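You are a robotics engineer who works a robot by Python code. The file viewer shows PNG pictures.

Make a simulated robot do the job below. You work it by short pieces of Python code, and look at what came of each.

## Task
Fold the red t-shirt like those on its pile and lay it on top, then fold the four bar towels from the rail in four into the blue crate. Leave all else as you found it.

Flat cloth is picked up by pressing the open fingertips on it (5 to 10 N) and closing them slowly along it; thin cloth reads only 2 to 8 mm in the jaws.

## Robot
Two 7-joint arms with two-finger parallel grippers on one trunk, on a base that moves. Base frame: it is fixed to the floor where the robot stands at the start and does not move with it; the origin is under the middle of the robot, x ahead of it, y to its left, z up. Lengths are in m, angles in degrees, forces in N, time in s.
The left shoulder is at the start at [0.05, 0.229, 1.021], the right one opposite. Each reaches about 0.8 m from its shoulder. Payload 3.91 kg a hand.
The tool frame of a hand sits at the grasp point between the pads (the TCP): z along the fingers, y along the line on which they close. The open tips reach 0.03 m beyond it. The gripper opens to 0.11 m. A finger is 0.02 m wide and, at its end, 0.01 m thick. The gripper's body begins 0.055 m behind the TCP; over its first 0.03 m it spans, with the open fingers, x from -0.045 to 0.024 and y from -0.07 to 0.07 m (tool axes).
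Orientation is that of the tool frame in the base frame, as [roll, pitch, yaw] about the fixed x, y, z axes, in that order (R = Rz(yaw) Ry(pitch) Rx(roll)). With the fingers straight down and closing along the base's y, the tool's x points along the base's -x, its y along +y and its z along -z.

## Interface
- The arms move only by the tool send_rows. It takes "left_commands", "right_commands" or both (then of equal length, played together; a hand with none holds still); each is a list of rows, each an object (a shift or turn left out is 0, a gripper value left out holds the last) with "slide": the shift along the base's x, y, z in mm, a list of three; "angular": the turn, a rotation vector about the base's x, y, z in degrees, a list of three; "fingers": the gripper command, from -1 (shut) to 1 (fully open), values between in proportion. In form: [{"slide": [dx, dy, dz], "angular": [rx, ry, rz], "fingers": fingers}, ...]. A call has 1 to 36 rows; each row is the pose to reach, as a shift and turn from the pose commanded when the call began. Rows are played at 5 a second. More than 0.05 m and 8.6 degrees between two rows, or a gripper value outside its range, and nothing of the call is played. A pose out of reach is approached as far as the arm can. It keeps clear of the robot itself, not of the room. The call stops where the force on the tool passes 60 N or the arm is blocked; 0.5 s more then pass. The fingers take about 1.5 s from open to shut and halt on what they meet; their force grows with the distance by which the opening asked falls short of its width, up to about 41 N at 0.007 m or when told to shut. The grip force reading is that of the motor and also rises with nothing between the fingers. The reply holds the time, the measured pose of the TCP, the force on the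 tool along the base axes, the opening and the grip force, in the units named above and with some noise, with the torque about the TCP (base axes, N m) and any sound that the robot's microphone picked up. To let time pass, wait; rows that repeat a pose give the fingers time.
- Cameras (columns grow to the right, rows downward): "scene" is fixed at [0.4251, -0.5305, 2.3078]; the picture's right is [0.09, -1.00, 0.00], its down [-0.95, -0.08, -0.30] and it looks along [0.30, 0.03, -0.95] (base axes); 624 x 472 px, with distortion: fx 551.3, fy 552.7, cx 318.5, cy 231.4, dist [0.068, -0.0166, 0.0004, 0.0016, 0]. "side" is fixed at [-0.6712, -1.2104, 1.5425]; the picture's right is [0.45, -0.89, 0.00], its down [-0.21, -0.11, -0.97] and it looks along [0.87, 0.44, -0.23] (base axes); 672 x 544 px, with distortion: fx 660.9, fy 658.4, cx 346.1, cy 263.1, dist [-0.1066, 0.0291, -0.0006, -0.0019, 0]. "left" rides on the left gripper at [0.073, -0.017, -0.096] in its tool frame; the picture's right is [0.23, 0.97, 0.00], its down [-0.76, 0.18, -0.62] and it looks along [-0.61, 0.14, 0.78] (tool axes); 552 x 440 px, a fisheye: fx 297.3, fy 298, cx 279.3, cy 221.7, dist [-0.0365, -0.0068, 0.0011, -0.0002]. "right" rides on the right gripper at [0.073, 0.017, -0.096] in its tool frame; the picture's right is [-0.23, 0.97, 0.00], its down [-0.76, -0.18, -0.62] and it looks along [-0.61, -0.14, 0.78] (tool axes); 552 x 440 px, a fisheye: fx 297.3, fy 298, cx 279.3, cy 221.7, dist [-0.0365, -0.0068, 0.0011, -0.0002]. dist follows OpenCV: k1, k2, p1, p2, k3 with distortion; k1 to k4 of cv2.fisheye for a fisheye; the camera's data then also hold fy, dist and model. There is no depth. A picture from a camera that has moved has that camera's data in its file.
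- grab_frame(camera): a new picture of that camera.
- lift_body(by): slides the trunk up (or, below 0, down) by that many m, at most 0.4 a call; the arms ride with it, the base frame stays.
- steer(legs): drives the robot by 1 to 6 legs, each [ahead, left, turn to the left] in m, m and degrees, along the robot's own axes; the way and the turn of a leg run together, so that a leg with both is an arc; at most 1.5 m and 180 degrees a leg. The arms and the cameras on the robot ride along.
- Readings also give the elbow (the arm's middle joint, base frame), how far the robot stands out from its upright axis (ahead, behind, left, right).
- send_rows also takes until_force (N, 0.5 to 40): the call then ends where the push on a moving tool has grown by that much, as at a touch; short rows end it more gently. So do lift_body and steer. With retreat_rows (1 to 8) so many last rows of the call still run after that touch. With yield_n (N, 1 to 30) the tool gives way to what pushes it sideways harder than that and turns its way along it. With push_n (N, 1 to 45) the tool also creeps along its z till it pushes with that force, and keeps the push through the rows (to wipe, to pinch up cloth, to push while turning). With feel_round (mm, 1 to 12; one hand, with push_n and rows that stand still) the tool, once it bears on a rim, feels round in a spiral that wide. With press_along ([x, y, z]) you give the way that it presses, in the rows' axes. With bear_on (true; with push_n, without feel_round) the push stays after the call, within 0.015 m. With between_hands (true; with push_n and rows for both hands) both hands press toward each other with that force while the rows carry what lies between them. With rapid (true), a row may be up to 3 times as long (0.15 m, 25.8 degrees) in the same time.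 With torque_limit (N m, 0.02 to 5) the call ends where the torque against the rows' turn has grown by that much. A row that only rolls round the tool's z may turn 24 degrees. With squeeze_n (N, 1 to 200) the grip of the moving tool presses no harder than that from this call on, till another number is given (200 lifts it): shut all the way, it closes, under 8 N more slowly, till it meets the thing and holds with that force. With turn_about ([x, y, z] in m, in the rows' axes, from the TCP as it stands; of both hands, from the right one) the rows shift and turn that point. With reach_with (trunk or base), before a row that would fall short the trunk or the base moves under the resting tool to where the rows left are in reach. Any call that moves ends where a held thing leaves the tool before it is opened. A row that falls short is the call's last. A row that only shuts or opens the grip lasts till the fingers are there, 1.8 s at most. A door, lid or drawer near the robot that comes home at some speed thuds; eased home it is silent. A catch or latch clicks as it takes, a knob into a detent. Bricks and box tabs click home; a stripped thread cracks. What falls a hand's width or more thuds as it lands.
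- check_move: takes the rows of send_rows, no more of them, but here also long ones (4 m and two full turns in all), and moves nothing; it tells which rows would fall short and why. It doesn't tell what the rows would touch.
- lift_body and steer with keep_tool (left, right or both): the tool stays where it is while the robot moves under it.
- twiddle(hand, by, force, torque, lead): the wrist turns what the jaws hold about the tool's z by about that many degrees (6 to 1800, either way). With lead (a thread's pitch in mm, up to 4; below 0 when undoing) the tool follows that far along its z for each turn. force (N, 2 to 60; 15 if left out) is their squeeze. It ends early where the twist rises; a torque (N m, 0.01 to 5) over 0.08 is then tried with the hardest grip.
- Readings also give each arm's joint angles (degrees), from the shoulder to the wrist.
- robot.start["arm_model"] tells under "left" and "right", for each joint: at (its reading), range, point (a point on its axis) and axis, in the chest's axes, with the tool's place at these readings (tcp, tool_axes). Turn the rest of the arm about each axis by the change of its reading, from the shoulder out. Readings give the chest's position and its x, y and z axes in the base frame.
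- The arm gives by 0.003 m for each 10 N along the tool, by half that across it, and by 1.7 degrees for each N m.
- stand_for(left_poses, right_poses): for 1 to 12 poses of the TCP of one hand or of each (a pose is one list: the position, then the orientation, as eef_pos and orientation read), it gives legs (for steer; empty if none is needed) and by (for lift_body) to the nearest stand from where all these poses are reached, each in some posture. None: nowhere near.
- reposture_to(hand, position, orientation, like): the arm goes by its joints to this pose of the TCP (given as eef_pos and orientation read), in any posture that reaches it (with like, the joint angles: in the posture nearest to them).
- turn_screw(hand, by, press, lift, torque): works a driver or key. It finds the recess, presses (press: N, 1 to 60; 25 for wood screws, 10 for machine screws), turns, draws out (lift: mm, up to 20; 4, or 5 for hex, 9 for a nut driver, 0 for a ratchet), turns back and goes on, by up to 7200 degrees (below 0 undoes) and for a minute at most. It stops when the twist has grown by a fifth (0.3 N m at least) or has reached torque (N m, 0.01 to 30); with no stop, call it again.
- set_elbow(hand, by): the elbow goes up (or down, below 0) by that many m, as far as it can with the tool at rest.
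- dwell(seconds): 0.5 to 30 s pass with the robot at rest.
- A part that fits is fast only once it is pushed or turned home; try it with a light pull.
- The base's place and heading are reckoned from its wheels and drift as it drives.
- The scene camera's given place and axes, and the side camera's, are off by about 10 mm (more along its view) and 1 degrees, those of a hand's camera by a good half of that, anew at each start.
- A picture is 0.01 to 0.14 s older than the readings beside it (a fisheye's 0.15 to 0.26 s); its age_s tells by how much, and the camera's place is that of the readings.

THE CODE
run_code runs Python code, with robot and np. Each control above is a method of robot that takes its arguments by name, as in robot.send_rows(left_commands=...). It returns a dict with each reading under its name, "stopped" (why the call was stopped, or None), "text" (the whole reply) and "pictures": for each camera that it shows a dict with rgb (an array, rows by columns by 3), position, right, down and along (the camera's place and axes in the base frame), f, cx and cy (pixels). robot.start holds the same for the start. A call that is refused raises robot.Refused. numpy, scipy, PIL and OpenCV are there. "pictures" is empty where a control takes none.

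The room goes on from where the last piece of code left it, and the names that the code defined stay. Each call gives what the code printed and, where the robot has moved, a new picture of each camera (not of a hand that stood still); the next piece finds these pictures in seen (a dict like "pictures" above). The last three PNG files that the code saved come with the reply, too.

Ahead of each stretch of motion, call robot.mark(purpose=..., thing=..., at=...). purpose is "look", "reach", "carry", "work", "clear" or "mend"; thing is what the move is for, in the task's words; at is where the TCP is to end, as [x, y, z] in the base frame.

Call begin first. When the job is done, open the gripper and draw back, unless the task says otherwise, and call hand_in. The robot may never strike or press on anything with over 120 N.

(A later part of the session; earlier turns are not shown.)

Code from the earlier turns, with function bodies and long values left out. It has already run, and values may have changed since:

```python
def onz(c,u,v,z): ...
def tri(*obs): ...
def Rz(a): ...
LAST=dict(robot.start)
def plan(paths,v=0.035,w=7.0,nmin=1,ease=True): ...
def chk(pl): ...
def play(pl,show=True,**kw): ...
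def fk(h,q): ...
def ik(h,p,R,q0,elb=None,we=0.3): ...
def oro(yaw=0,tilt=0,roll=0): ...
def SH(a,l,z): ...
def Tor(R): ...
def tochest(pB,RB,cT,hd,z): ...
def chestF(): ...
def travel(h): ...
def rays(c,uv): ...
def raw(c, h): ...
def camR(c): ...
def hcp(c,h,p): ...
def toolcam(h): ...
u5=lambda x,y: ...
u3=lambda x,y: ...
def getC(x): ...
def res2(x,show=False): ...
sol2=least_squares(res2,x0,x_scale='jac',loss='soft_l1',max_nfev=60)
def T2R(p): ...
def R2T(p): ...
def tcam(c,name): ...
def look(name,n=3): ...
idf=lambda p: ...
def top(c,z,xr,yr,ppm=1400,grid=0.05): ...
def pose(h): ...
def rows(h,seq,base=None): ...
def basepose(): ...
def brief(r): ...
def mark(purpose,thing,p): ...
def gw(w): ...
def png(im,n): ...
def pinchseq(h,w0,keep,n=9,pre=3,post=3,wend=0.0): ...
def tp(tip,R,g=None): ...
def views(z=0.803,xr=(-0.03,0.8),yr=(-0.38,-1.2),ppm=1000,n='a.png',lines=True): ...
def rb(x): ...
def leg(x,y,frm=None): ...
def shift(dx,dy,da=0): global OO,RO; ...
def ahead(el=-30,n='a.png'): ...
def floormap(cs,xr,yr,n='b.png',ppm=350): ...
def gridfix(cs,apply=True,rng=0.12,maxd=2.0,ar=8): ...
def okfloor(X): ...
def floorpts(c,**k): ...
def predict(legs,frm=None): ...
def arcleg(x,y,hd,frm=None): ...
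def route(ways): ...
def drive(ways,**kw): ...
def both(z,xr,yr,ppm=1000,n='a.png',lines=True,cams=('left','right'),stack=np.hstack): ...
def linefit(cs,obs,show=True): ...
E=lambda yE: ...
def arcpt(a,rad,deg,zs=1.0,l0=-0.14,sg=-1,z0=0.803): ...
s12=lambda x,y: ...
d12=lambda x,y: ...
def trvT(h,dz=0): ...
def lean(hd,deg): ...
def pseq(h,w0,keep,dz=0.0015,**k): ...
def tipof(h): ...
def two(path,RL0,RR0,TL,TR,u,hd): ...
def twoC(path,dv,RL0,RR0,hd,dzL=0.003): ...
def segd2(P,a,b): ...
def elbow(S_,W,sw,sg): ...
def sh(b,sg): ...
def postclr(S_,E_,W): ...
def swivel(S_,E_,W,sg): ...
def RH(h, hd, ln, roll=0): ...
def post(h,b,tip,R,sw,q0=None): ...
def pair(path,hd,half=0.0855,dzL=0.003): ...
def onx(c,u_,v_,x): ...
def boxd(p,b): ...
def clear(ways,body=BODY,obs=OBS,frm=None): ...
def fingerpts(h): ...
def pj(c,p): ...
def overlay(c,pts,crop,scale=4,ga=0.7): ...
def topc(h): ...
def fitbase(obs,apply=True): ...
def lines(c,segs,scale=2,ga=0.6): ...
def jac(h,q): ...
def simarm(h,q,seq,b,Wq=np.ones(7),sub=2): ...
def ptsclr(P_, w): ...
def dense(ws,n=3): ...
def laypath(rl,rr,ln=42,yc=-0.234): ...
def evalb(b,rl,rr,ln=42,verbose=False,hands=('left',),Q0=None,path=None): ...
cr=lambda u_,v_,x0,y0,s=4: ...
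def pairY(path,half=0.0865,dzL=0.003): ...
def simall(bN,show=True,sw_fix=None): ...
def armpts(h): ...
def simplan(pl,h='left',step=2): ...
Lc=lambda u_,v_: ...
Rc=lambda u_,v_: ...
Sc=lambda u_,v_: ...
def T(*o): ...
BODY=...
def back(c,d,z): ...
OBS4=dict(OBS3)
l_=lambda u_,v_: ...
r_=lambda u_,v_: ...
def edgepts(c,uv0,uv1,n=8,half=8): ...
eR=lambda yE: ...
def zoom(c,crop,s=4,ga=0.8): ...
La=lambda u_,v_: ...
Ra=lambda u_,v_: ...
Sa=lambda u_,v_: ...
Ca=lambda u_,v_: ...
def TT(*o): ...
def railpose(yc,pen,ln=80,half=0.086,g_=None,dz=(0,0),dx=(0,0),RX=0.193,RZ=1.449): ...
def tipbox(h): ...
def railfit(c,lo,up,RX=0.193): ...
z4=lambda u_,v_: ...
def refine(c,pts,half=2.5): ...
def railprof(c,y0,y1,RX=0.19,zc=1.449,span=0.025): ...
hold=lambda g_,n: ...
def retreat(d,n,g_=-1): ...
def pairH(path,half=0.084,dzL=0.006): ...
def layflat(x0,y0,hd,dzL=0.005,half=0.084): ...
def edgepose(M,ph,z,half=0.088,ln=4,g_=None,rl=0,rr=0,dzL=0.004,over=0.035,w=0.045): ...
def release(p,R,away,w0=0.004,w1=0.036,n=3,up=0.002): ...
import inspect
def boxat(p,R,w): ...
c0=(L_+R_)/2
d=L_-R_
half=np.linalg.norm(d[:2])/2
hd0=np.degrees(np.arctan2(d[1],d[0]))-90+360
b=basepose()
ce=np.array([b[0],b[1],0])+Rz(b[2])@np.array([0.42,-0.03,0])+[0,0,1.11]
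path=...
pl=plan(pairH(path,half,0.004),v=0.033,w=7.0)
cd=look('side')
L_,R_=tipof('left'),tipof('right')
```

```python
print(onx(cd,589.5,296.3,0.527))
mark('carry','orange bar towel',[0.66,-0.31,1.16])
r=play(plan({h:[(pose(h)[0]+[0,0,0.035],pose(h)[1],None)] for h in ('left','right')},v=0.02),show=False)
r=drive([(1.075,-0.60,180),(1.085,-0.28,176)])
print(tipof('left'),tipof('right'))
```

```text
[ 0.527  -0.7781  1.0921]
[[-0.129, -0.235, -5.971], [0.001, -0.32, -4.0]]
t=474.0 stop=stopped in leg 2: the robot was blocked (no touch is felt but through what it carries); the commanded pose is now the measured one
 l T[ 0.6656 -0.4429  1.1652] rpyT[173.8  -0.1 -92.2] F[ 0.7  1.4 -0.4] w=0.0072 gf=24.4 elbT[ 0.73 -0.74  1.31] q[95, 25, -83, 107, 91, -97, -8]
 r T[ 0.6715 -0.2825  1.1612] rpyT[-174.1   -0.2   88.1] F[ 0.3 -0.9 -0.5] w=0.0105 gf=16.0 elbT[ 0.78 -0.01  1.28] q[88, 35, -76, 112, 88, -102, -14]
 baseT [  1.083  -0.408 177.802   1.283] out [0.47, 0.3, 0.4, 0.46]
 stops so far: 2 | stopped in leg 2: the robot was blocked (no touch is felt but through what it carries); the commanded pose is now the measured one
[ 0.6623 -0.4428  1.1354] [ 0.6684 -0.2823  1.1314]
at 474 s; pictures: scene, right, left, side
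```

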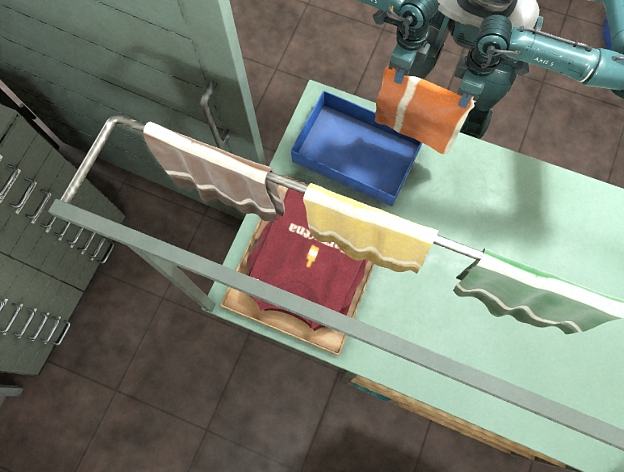

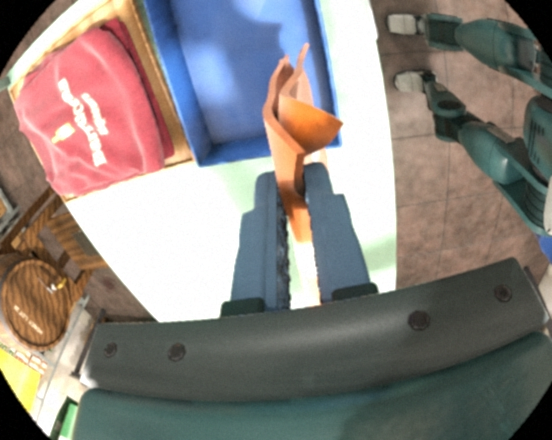

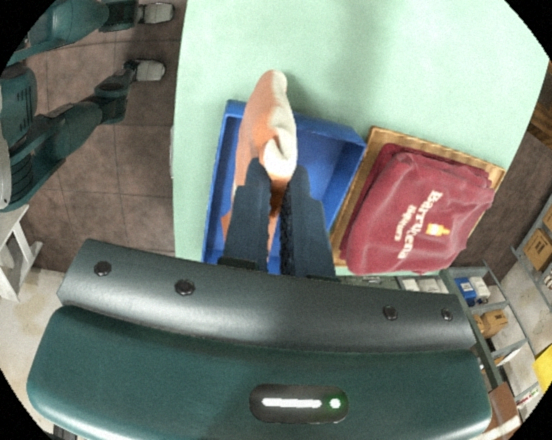

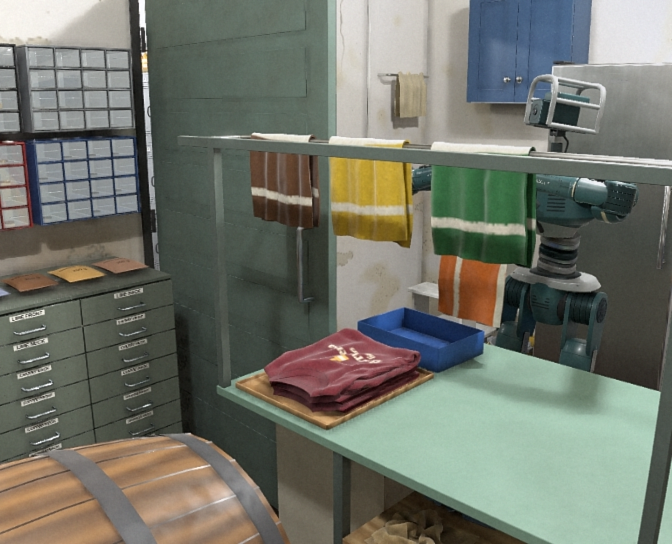

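```python
print(LAST['text'])
cl=look('left'); cr_=look('right'); cs=look('scene'); cd=look('side')
png(zoom(cl,(0,0,552,440),2,0.6),'a.png'); png(zoom(cr_,(0,0,552,440),2,0.7),'b.png'); png(zoom(cs,(280,0,624,220),3,0.6),'c.png')
```

```text
t: 474.0
left_eef_pos: [0.8376, -0.7532, 1.1652]
left_orientation: [173.8, -0.1, -95.8]
left_ft_force: [0.8, 1.4, -0.4]
left_moment: [0.05, 0.1, 0.06]
left_gripper_width: 0.0072
left_finger_force: 24.4
left_joint angles: [95.4, 25.2, -83.1, 107.0, 91.2, -96.6, -8.1]
left_elbow: [0.886, -1.0509, 1.313]
right_eef_pos: [0.8536, -0.5935, 1.1612]
right_orientation: [-174.1, -0.2, 84.5]
right_ft_force: [0.2, -0.9, -0.5]
right_moment: [-0.13, 0.04, 0.01]
right_gripper_width: 0.0105
right_finger_force: 16.0
right_joint angles: [88.5, 34.8, -75.5, 112.4, 88.1, -101.9, -13.8]
right_elbow: [0.9819, -0.324, 1.2811]
trunk travel left (down, up): [-0.503, 0.0]
robot x, y, heading: [1.2582, -0.7429, 174.0]
stands out: [0.47, 0.3, 0.4, 0.46]
chest position: [1.2564, -0.7443, 1.2832]
chest axes: [[-0.9949, 0.1013, 0.0], [-0.1013, -0.9949, 0.0001], [0.0, 0.0001, 1.0]]
stops so far: 2
stopped in leg 2: the robot was blocked (no touch is felt but through what it carries); the commanded pose is now the measured one
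at 474 s; pictures: a.png, b.png, c.png
```

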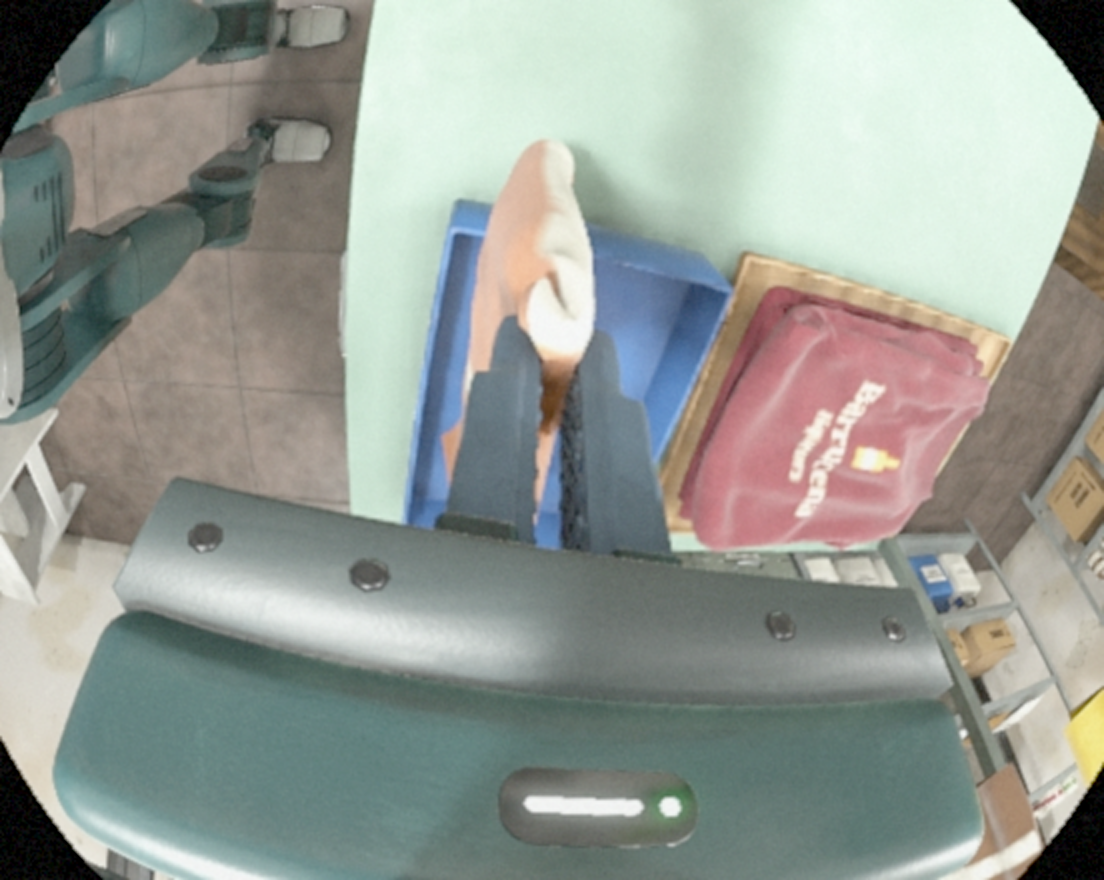

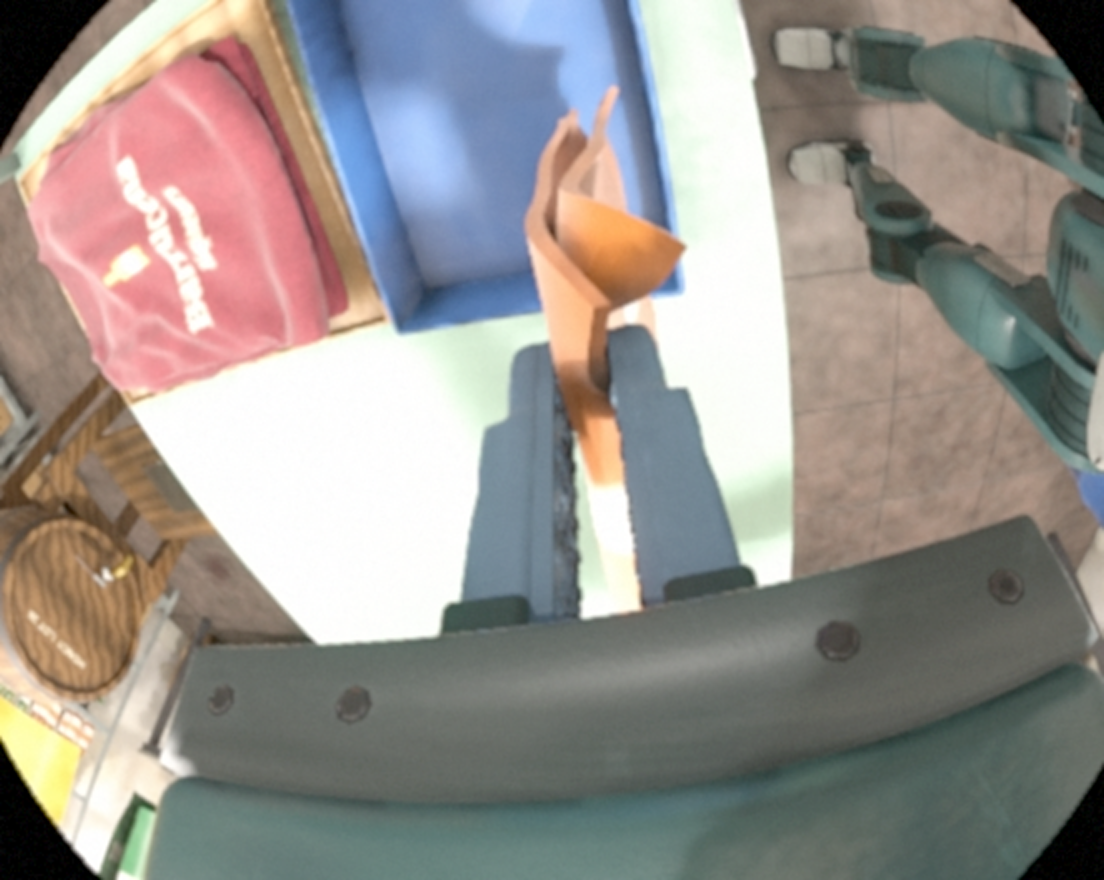

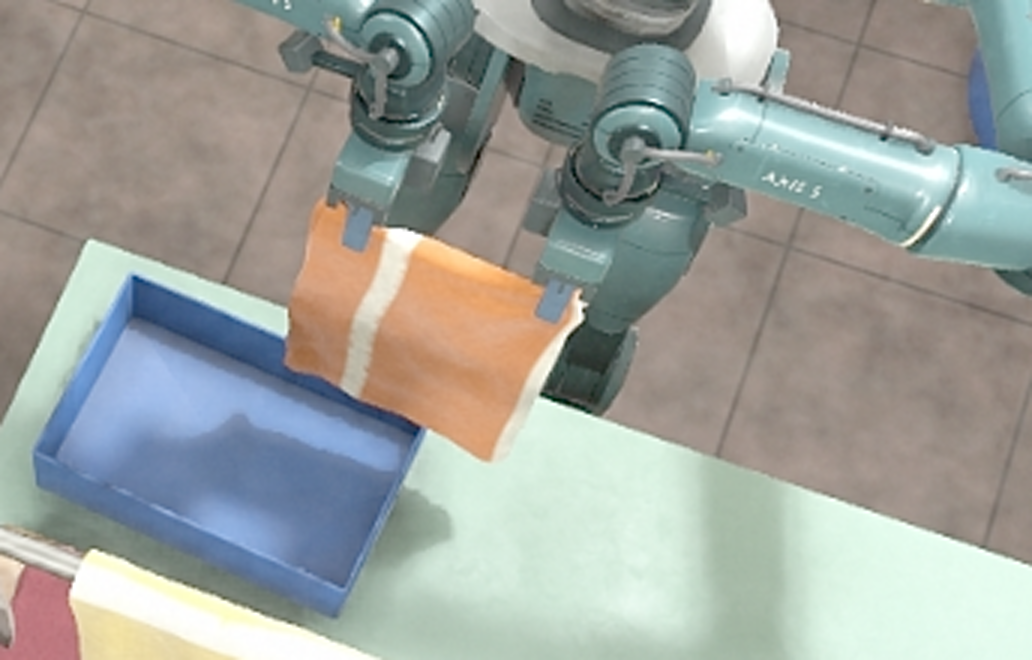

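```python
png(np.hstack([zoom(cl,(150,100,200,200),8,1.2),zoom(cr_,(350,0,400,100),8,2.0)]),'a.png')
CR=[np.array([0.711,-0.076,0.871]),np.array([0.689,-0.398,0.871]),np.array([0.476,-0.383,0.871]),np.array([0.498,-0.059,0.871])]
segs=[(CR[i],CR[(i+1)%4]) for i in range(4)]+[((0.768,0,0.799),(0.768,-1.148,0.799))]
png(lines(cl,segs,2),'b.png'); png(lines(cr_,segs,2),'c.png')
```

```text
at 474 s; pictures: a.png, b.png, c.png
```

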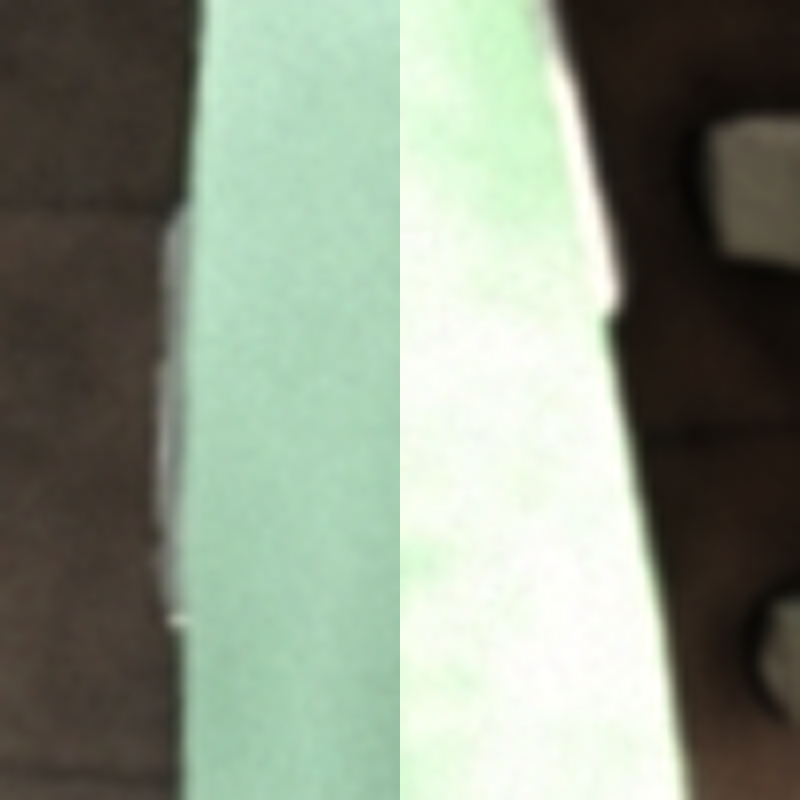

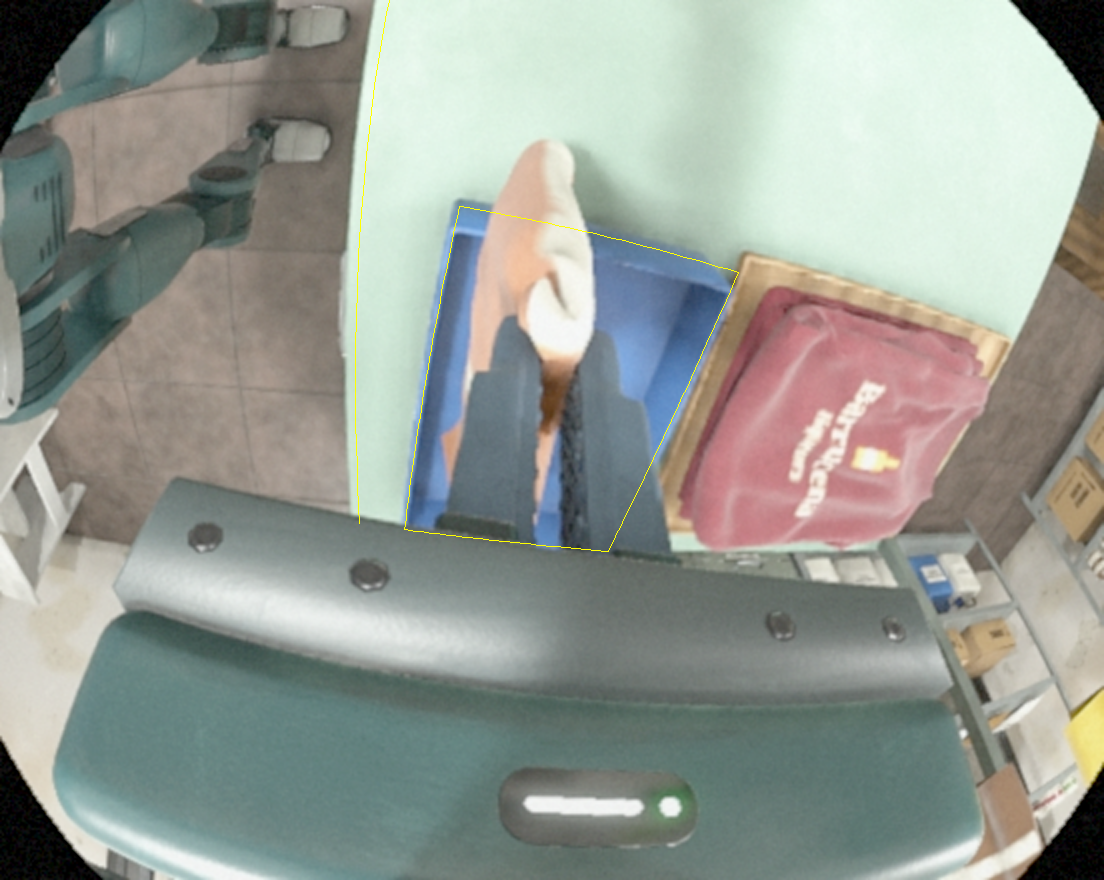

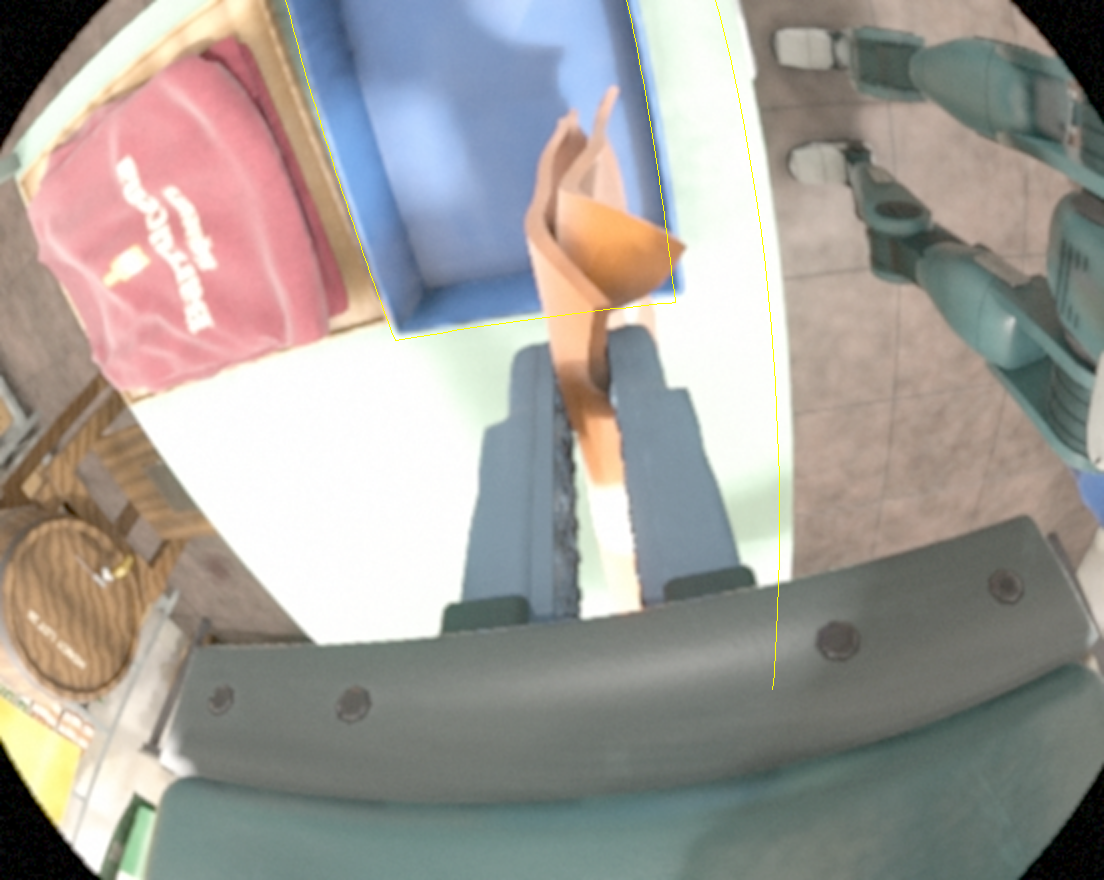

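```python
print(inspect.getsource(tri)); 
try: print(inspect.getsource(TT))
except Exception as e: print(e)
uv=lambda u,v:np.array([u/2-0.5,v/2-0.5])
print('near -y',tri([(cl,*uv(453,230)),(cr_,*uv(683,293))]) )
print('far -y',tri([(cl,*uv(731,289)),(cr_,*uv(399,334))]) )
print('handle',tri([(cl,171.5,126),(cr_,377,39)]))
print(onz(cl,*uv(346,380),0.799),onz(cl,*uv(374,5),0.799),onz(cr_,*uv(793,480),0.799),onz(cr_,*uv(764,130),0.799))
```

```text
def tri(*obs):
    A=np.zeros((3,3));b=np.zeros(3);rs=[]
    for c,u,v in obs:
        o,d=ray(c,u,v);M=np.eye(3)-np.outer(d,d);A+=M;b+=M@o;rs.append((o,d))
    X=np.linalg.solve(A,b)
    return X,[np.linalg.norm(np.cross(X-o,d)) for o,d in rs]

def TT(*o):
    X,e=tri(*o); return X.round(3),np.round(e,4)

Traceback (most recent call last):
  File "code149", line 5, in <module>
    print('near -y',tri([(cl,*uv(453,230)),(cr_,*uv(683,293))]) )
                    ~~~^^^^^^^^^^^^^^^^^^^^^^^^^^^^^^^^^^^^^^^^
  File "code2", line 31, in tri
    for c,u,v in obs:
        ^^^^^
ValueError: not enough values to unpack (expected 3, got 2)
at 474 s; pictures: none, as the robot has not moved
```

```python
print('near -y',TT((cl,*uv(453,230)),(cr_,*uv(683,293))) )
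print('far -y',TT((cl,*uv(731,289)),(cr_,*uv(399,334))) )
print('handle',TT((cl,171.5,126),(cr_,377,39)))
print(onz(cl,*uv(346,380),0.799),onz(cl,*uv(374,5),0.799),onz(cr_,*uv(793,480),0.799),onz(cr_,*uv(764,130),0.799))
print('handle other end',onz(cl,171.5,178,0.72),onz(cl,171.5,126,0.72))
print('crate near +y',onz(cl,*uv(405,524),0.871))
```

```text
near -y (array([ 0.693, -0.385,  0.885]), array([0.0021, 0.0021]))
far -y (array([ 0.486, -0.373,  0.883]), array([0.0021, 0.0021]))
handle (array([ 0.808, -0.271,  0.666]), array([0.0018, 0.0018]))
[ 0.7773 -0.1978  0.799 ] [ 0.7783 -0.537   0.799 ] [ 0.7832 -0.6565  0.799 ] [ 0.7829 -0.2988  0.799 ]
handle other end [ 0.7941 -0.1729  0.72  ] [ 0.7962 -0.2937  0.72  ]
crate near +y [ 0.7107 -0.0844  0.871 ]
at 474 s; pictures: none, as the robot has not moved
```

```python
shift(-0.006,-0.010,0)
OBS4['handle']=(0.76,0.805,-0.285,-0.14)
CC=np.array([0.594,-0.229,0]); UU=Rz(-4)@np.array([1,0,0.]); VV=Rz(-4)@np.array([0,1,0.])
def cpath(P,dv,dz=0,hd=176): return [(CC+UU*s+VV*dv+[0,0,z+dz],ln,None,hd) for s,z,ln in P]
P=[(0.07,1.115,5),(0.066,1.04,3),(0.045,1.008,6),(0.0,0.965,10),(-0.035,0.925,14),(-0.015,0.885,16),(0.02,0.85,15),(0.035,0.828,14)]
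pl=plan(pairH(cpath(P,-0.007),0.080,0.004),v=0.025,w=6); print(len(pl['left']),chk(pl))
simplan(pl,'left',4); simplan(pl,'right',4); print(tipof('left'),tipof('right'))
```

```text
22 every row is in reach
l 0 [ 96.  22. -83. 105.  91. -97.  -7.] [ 0.722 -0.732  1.314] [ 0.68 -0.44  1.35] 89 [1.08  0.937 0.93  0.727 0.71  0.787]
l 4 [ 95.   3. -85.  88.  90. -95.  -6.] [ 0.709 -0.629  1.314] [ 0.68 -0.33  1.34] 90 [1.08  0.858 0.851 0.674 0.659 0.728]
l 8 [ 89.   1. -90.  85.  86. -90.  -8.] [ 0.709 -0.619  1.278] [ 0.67 -0.32  1.28] 89 [1.08  0.85  0.843 0.661 0.651 0.717]
l 12 [ 83.  -1. -96.  75.  76. -80. -14.] [ 0.712 -0.607  1.243] [ 0.64 -0.32  1.2 ] 91 [1.08  0.845 0.838 0.631 0.606 0.68 ]
l 16 [  76.   -5. -102.   62.   68.  -69.  -17.] [ 0.723 -0.586  1.207] [ 0.61 -0.32  1.12] 92 [1.08  0.84  0.833 0.611 0.567 0.652]
l 20 [  70.   -4. -108.   69.   60.  -66.   -7.] [ 0.734 -0.592  1.17 ] [ 0.67 -0.32  1.05] 92 [1.08  0.852 0.845 0.664 0.621 0.703]
l 21 [  69.   -4. -108.   68.   60.  -65.   -6.] [ 0.736 -0.591  1.165] [ 0.68 -0.32  1.05] 91 [1.08  0.853 0.846 0.668 0.626 0.708]
r 0 [  88.   38.  -75.  114.   88. -102.  -15.] [ 0.786 -0.002  1.28 ] [ 0.69 -0.28  1.35] 81 
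r 4 [  85.   56.  -73.  117.   89. -100.  -29.] [0.857 0.067 1.274] [ 0.69 -0.17  1.34] 81 
r 8 [ 78.  58. -78. 116.  83. -93. -31.] [0.867 0.072 1.251] [ 0.68 -0.16  1.28] 83 
r 12 [ 71.  53. -82. 106.  70. -81. -35.] [0.854 0.057 1.222] [ 0.65 -0.16  1.2 ] 86 
r 16 [ 65.  48. -85.  95.  60. -68. -37.] [0.842 0.038 1.191] [ 0.63 -0.16  1.12] 88 
r 20 [ 56.  50. -89. 100.  50. -62. -28.] [0.867 0.046 1.165] [ 0.68 -0.16  1.05] 91 
r 21 [ 55.  50. -90.  99.  49. -61. -28.] [0.869 0.045 1.161] [ 0.69 -0.16  1.04] 91 
[ 0.6563 -0.4528  1.1354] [ 0.6624 -0.2923  1.1314]
at 474 s; pictures: scene, side
```

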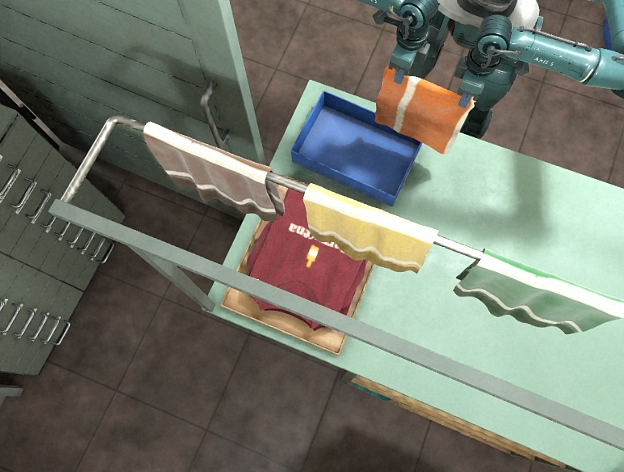

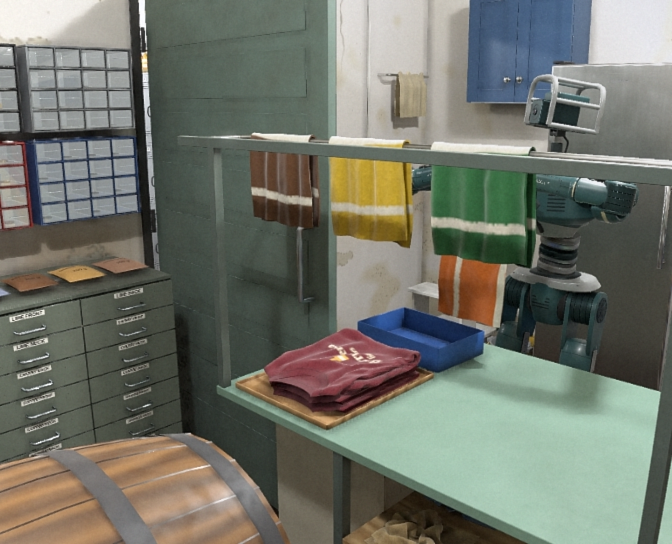

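```python
pl=plan(pairH(cpath(P[:5],-0.007),0.080,0.004),v=0.024,w=6)
mark('work','orange bar towel: fold into the blue crate',pl['left'][-1][0])
r=play(pl)
cl=look('left'); cr_=look('right'); cs=look('scene')
def cgrid(z=0.806):
    S=[(CC+UU*s+VV*-0.13+[0,0,z],CC+UU*s+VV*0.13+[0,0,z]) for s in (-0.058,0,0.058)]
    return S+[(CR[i],CR[(i+1)%4]) for i in range(4)]
png(lines(cl,cgrid(0.81),2),'a.png'); png(lines(cr_,cgrid(),2),'b.png'); png(lines(cs,cgrid(),4)[240:900,1100:1900],'c.png')
```

```text
t=478.1 stop=None
 l T[ 0.5601 -0.3138  0.9584] rpyT[166.1   0.1 -94. ] F[ 0.5  2.3 -0.1] w=0.0072 gf=23.4 elbT[ 0.72 -0.59  1.21] q[78, -5, -100, 61, 70, -72, -20]
 r T[ 0.5719 -0.1551  0.954 ] rpyT[-166.2   -0.1   86.2] F[ 0.2 -2.1 -0.5] w=0.0102 gf=15.7 elbT[0.84 0.04 1.2 ] q[66, 48, -84, 94, 62, -71, -38]
 baseT [  1.077  -0.418 177.802   1.283] out [0.56, 0.3, 0.3, 0.51]
 left joints allow a turn about the tool's z of: [150.0, -220.0] | right joints allow a turn about the tool's z of: [280.0, -140.0] | stops so far: 2
Traceback (most recent call last):
  File "code152", line 4, in <module>
    cl=look('left'); cr_=look('right'); cs=look('scene')
  File "code21", line 12, in look
    def look(name,n=3): return tcam(avg(name,n),name)
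                               ~~~~^^^^^^^^^^^^^^^^^^
  File "code21", line 8, in tcam
    else: c=hcp(c,name,CC[name]); o,R=OO,RO
                       ~~^^^^^^
IndexError: only integers, slices (`:`), ellipsis (`...`), numpy.newaxis (`None`) and integer or boolean arrays are valid indices
at 478 s; pictures: scene, right, left, side
```

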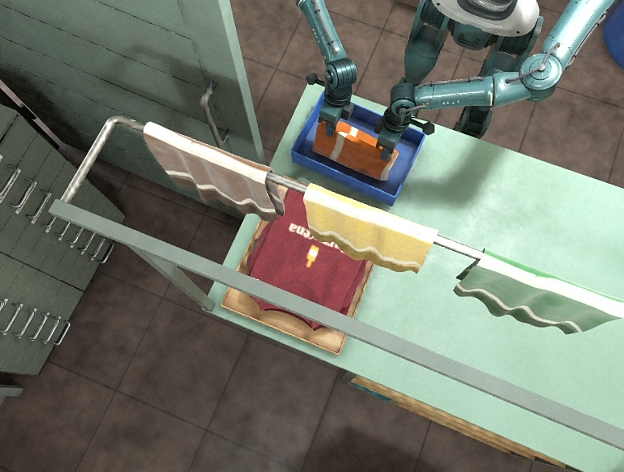

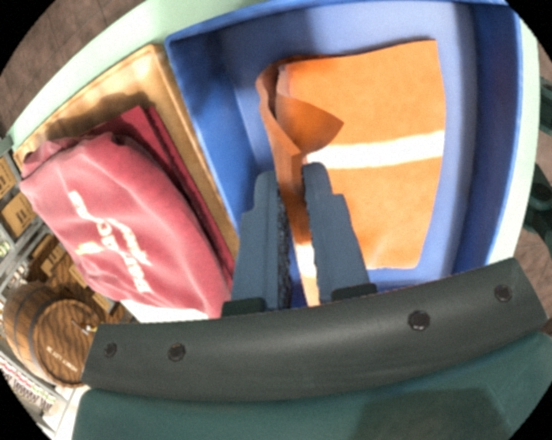

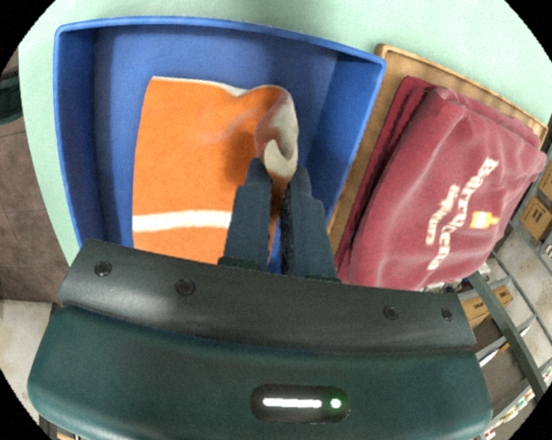

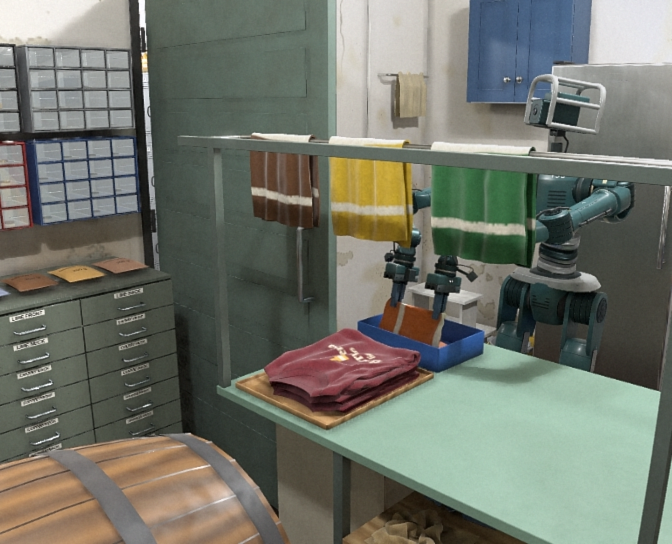

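```python
KC=np.array([0.594,-0.229,0])
def cpath(P,dv,dz=0,hd=176): return [(KC+UU*s+VV*dv+[0,0,z+dz],ln,None,hd) for s,z,ln in P]
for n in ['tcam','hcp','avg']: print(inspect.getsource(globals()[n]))
import linecache,re
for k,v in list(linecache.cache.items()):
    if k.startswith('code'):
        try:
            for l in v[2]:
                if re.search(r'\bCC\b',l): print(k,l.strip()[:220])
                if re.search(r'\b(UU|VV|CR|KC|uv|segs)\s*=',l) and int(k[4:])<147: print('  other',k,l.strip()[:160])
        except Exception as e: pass
```

```text
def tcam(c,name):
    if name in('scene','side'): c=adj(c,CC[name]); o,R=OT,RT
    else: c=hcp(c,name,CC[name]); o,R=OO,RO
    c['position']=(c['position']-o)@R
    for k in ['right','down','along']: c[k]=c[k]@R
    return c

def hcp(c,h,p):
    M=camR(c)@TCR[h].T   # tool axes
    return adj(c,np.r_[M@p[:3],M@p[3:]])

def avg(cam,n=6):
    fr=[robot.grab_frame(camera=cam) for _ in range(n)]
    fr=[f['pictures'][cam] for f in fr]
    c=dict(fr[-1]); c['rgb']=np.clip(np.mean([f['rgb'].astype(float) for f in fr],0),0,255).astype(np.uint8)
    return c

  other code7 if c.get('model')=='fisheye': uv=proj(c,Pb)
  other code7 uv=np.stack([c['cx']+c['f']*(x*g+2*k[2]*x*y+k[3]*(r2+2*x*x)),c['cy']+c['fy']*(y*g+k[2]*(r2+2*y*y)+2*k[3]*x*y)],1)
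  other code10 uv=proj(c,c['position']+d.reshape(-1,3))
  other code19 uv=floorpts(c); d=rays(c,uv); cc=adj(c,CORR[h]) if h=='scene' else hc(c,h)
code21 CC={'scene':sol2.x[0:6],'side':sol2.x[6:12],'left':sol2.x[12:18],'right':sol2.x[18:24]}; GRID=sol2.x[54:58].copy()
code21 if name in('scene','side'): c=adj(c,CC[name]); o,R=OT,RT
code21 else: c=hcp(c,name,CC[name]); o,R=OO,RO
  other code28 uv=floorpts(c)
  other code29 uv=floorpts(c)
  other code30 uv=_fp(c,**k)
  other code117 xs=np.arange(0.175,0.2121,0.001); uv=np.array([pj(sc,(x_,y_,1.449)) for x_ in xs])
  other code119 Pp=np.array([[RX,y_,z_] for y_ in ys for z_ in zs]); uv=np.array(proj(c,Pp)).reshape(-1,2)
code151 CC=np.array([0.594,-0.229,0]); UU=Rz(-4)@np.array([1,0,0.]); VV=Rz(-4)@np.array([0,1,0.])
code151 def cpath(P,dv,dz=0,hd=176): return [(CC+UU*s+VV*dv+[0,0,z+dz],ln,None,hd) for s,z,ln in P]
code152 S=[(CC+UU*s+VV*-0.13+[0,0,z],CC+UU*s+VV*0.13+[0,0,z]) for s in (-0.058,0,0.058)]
at 478 s; pictures: none, as the robot has not moved
```

```python
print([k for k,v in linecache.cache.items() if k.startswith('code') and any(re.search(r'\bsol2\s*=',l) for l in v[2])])
CC={'scene':sol2.x[0:6],'side':sol2.x[6:12],'left':sol2.x[12:18],'right':sol2.x[18:24]}
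old=cs; cs=look('scene'); print(old['position']-cs['position'],old['along']-cs['along'])
cl=look('left'); cr_=look('right')
def cgrid(z=0.806):
    S=[(KC+UU*s+VV*-0.13+[0,0,z],KC+UU*s+VV*0.13+[0,0,z]) for s in (-0.058,0,0.058)]
    return S+[(CR[i],CR[(i+1)%4]) for i in range(4)]
png(lines(cl,cgrid(0.812),2),'a.png'); png(lines(cr_,cgrid(0.809),2),'b.png')
def sv(p): d=p-KC; return np.round([d@UU,d@VV,p[2]],4)
print('L corner',sv(onz(cl,153,76,0.812)),'edge',sv(onz(cl,140,130,0.812)),sv(onz(cl,133,215,0.812)))
print('R corner',sv(onz(cr_,436,40,0.809)),'edge',sv(onz(cr_,444,130,0.809)),sv(onz(cr_,419,266,0.809)))
print(TT((cl,133,216),(cr_,444,156)),TT((cl,153,76),(cr_,419,267)))
print(sv(tipof('left')),sv(tipof('right')))
```

```text
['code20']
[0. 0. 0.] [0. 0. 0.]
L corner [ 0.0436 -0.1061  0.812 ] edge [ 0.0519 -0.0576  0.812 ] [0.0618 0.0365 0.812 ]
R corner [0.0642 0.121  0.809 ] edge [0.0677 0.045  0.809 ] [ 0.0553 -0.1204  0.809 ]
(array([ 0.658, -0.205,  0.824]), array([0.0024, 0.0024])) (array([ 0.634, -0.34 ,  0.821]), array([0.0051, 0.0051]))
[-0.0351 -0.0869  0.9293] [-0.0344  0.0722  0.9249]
at 478 s; pictures: a.png, b.png
```

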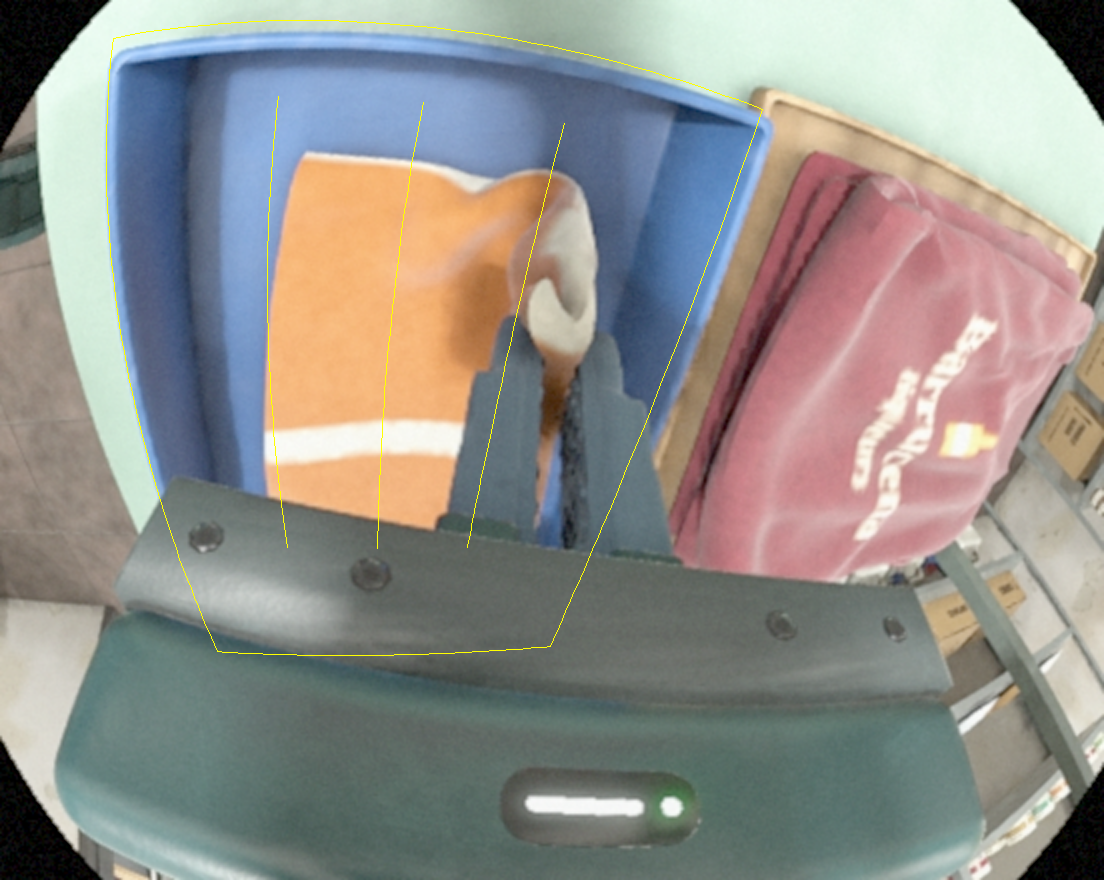

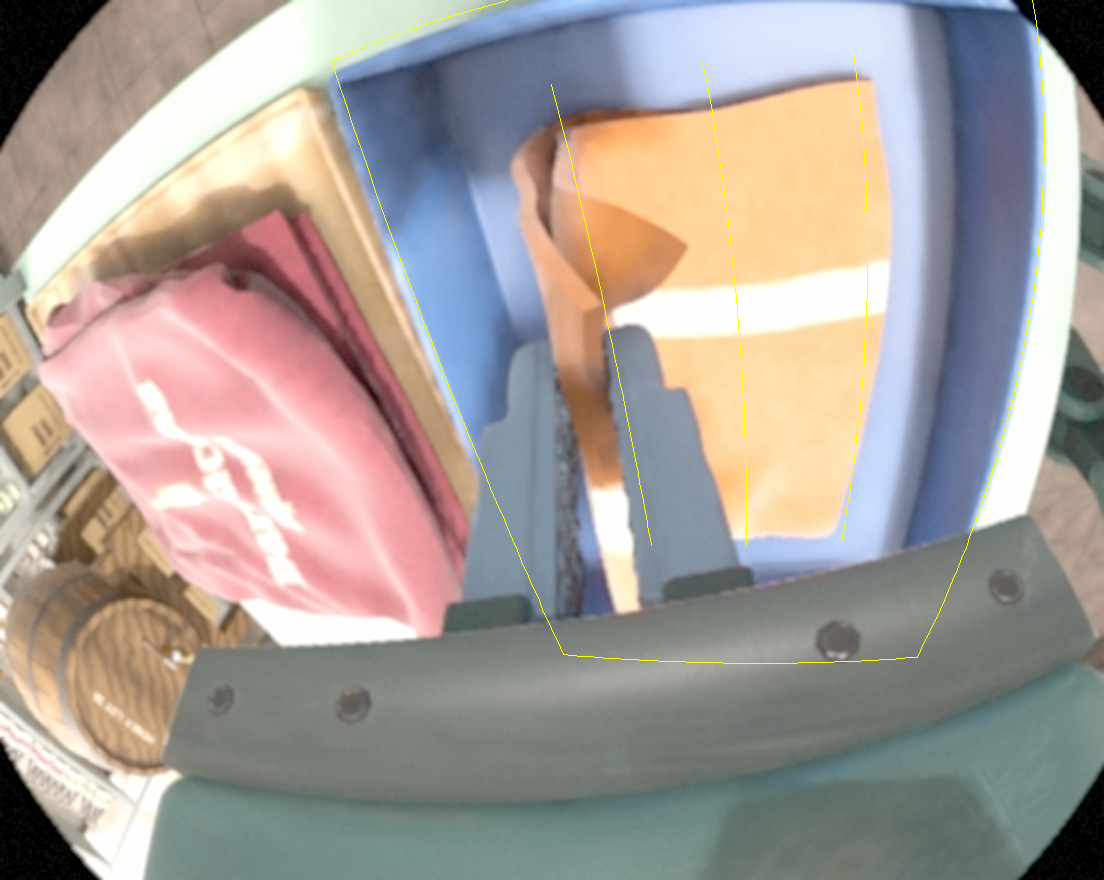

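```python
path=cpath([(-0.015,0.888,16)],-0.004,hd=175)+cpath([(0.016,0.852,16)],-0.001,hd=173)+cpath([(0.030,0.827,15)],0.0,hd=172)
pl=plan(pairH(path,0.080,0.004),v=0.018,w=5)
for h in pl:
    p,R,_=pl[h][-1]; pl[h]+=release(p,R,UU,w0=0.008,w1=0.044,n=4,up=0.002)
    p,R,g_=pl[h][-1]; pl[h]+=[(p+[0,0,z]+UU*z*0.15,R,g_) for z in (0.008,0.025,0.05,0.075,0.09)]
print(chk(pl))
mark('work','orange bar towel: fold into the blue crate',pl['left'][-10][0])
n=len(pl['left'])-9
r=play({h:pl[h][:n] for h in pl},show=False)
if not r['stopped']:
    mark('clear','orange bar towel',pl['left'][-1][0])
    r=play({h:pl[h][n:] for h in pl},squeeze_n=200)
cl=look('left'); cr_=look('right'); cs=look('scene')
png(lines(cl,cgrid(0.815),2),'a.png'); png(lines(cr_,cgrid(0.812),2),'b.png')
```

```text
every row is in reach
t=482.6 stop=None
 l T[ 0.6506 -0.3151  0.9533] rpyT[165.2   0.1 -98.2] F[ 0.6  0.  -0.2] w=0.0438 gf=0.2 elbT[ 0.72 -0.61  1.21] q[78, 0, -103, 85, 63, -74, -4]
 r T[ 0.6734 -0.1551  0.9494] rpyT[-165.2   -0.1   81.9] F[ 0.7  0.4 -0.5] w=0.0435 gf=0.1 elbT[0.89 0.08 1.2 ] q[60, 60, -85, 118, 53, -73, -21]
 baseT [  1.077  -0.418 177.802   1.284] out [0.47, 0.3, 0.3, 0.55]
 left joints allow a turn about the tool's z of: [170.0, -220.0] | right joints allow a turn about the tool's z of: [260.0, -160.0] | stops so far: 2
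at 483 s; pictures: scene, right, left, side, a.png, b.png
```

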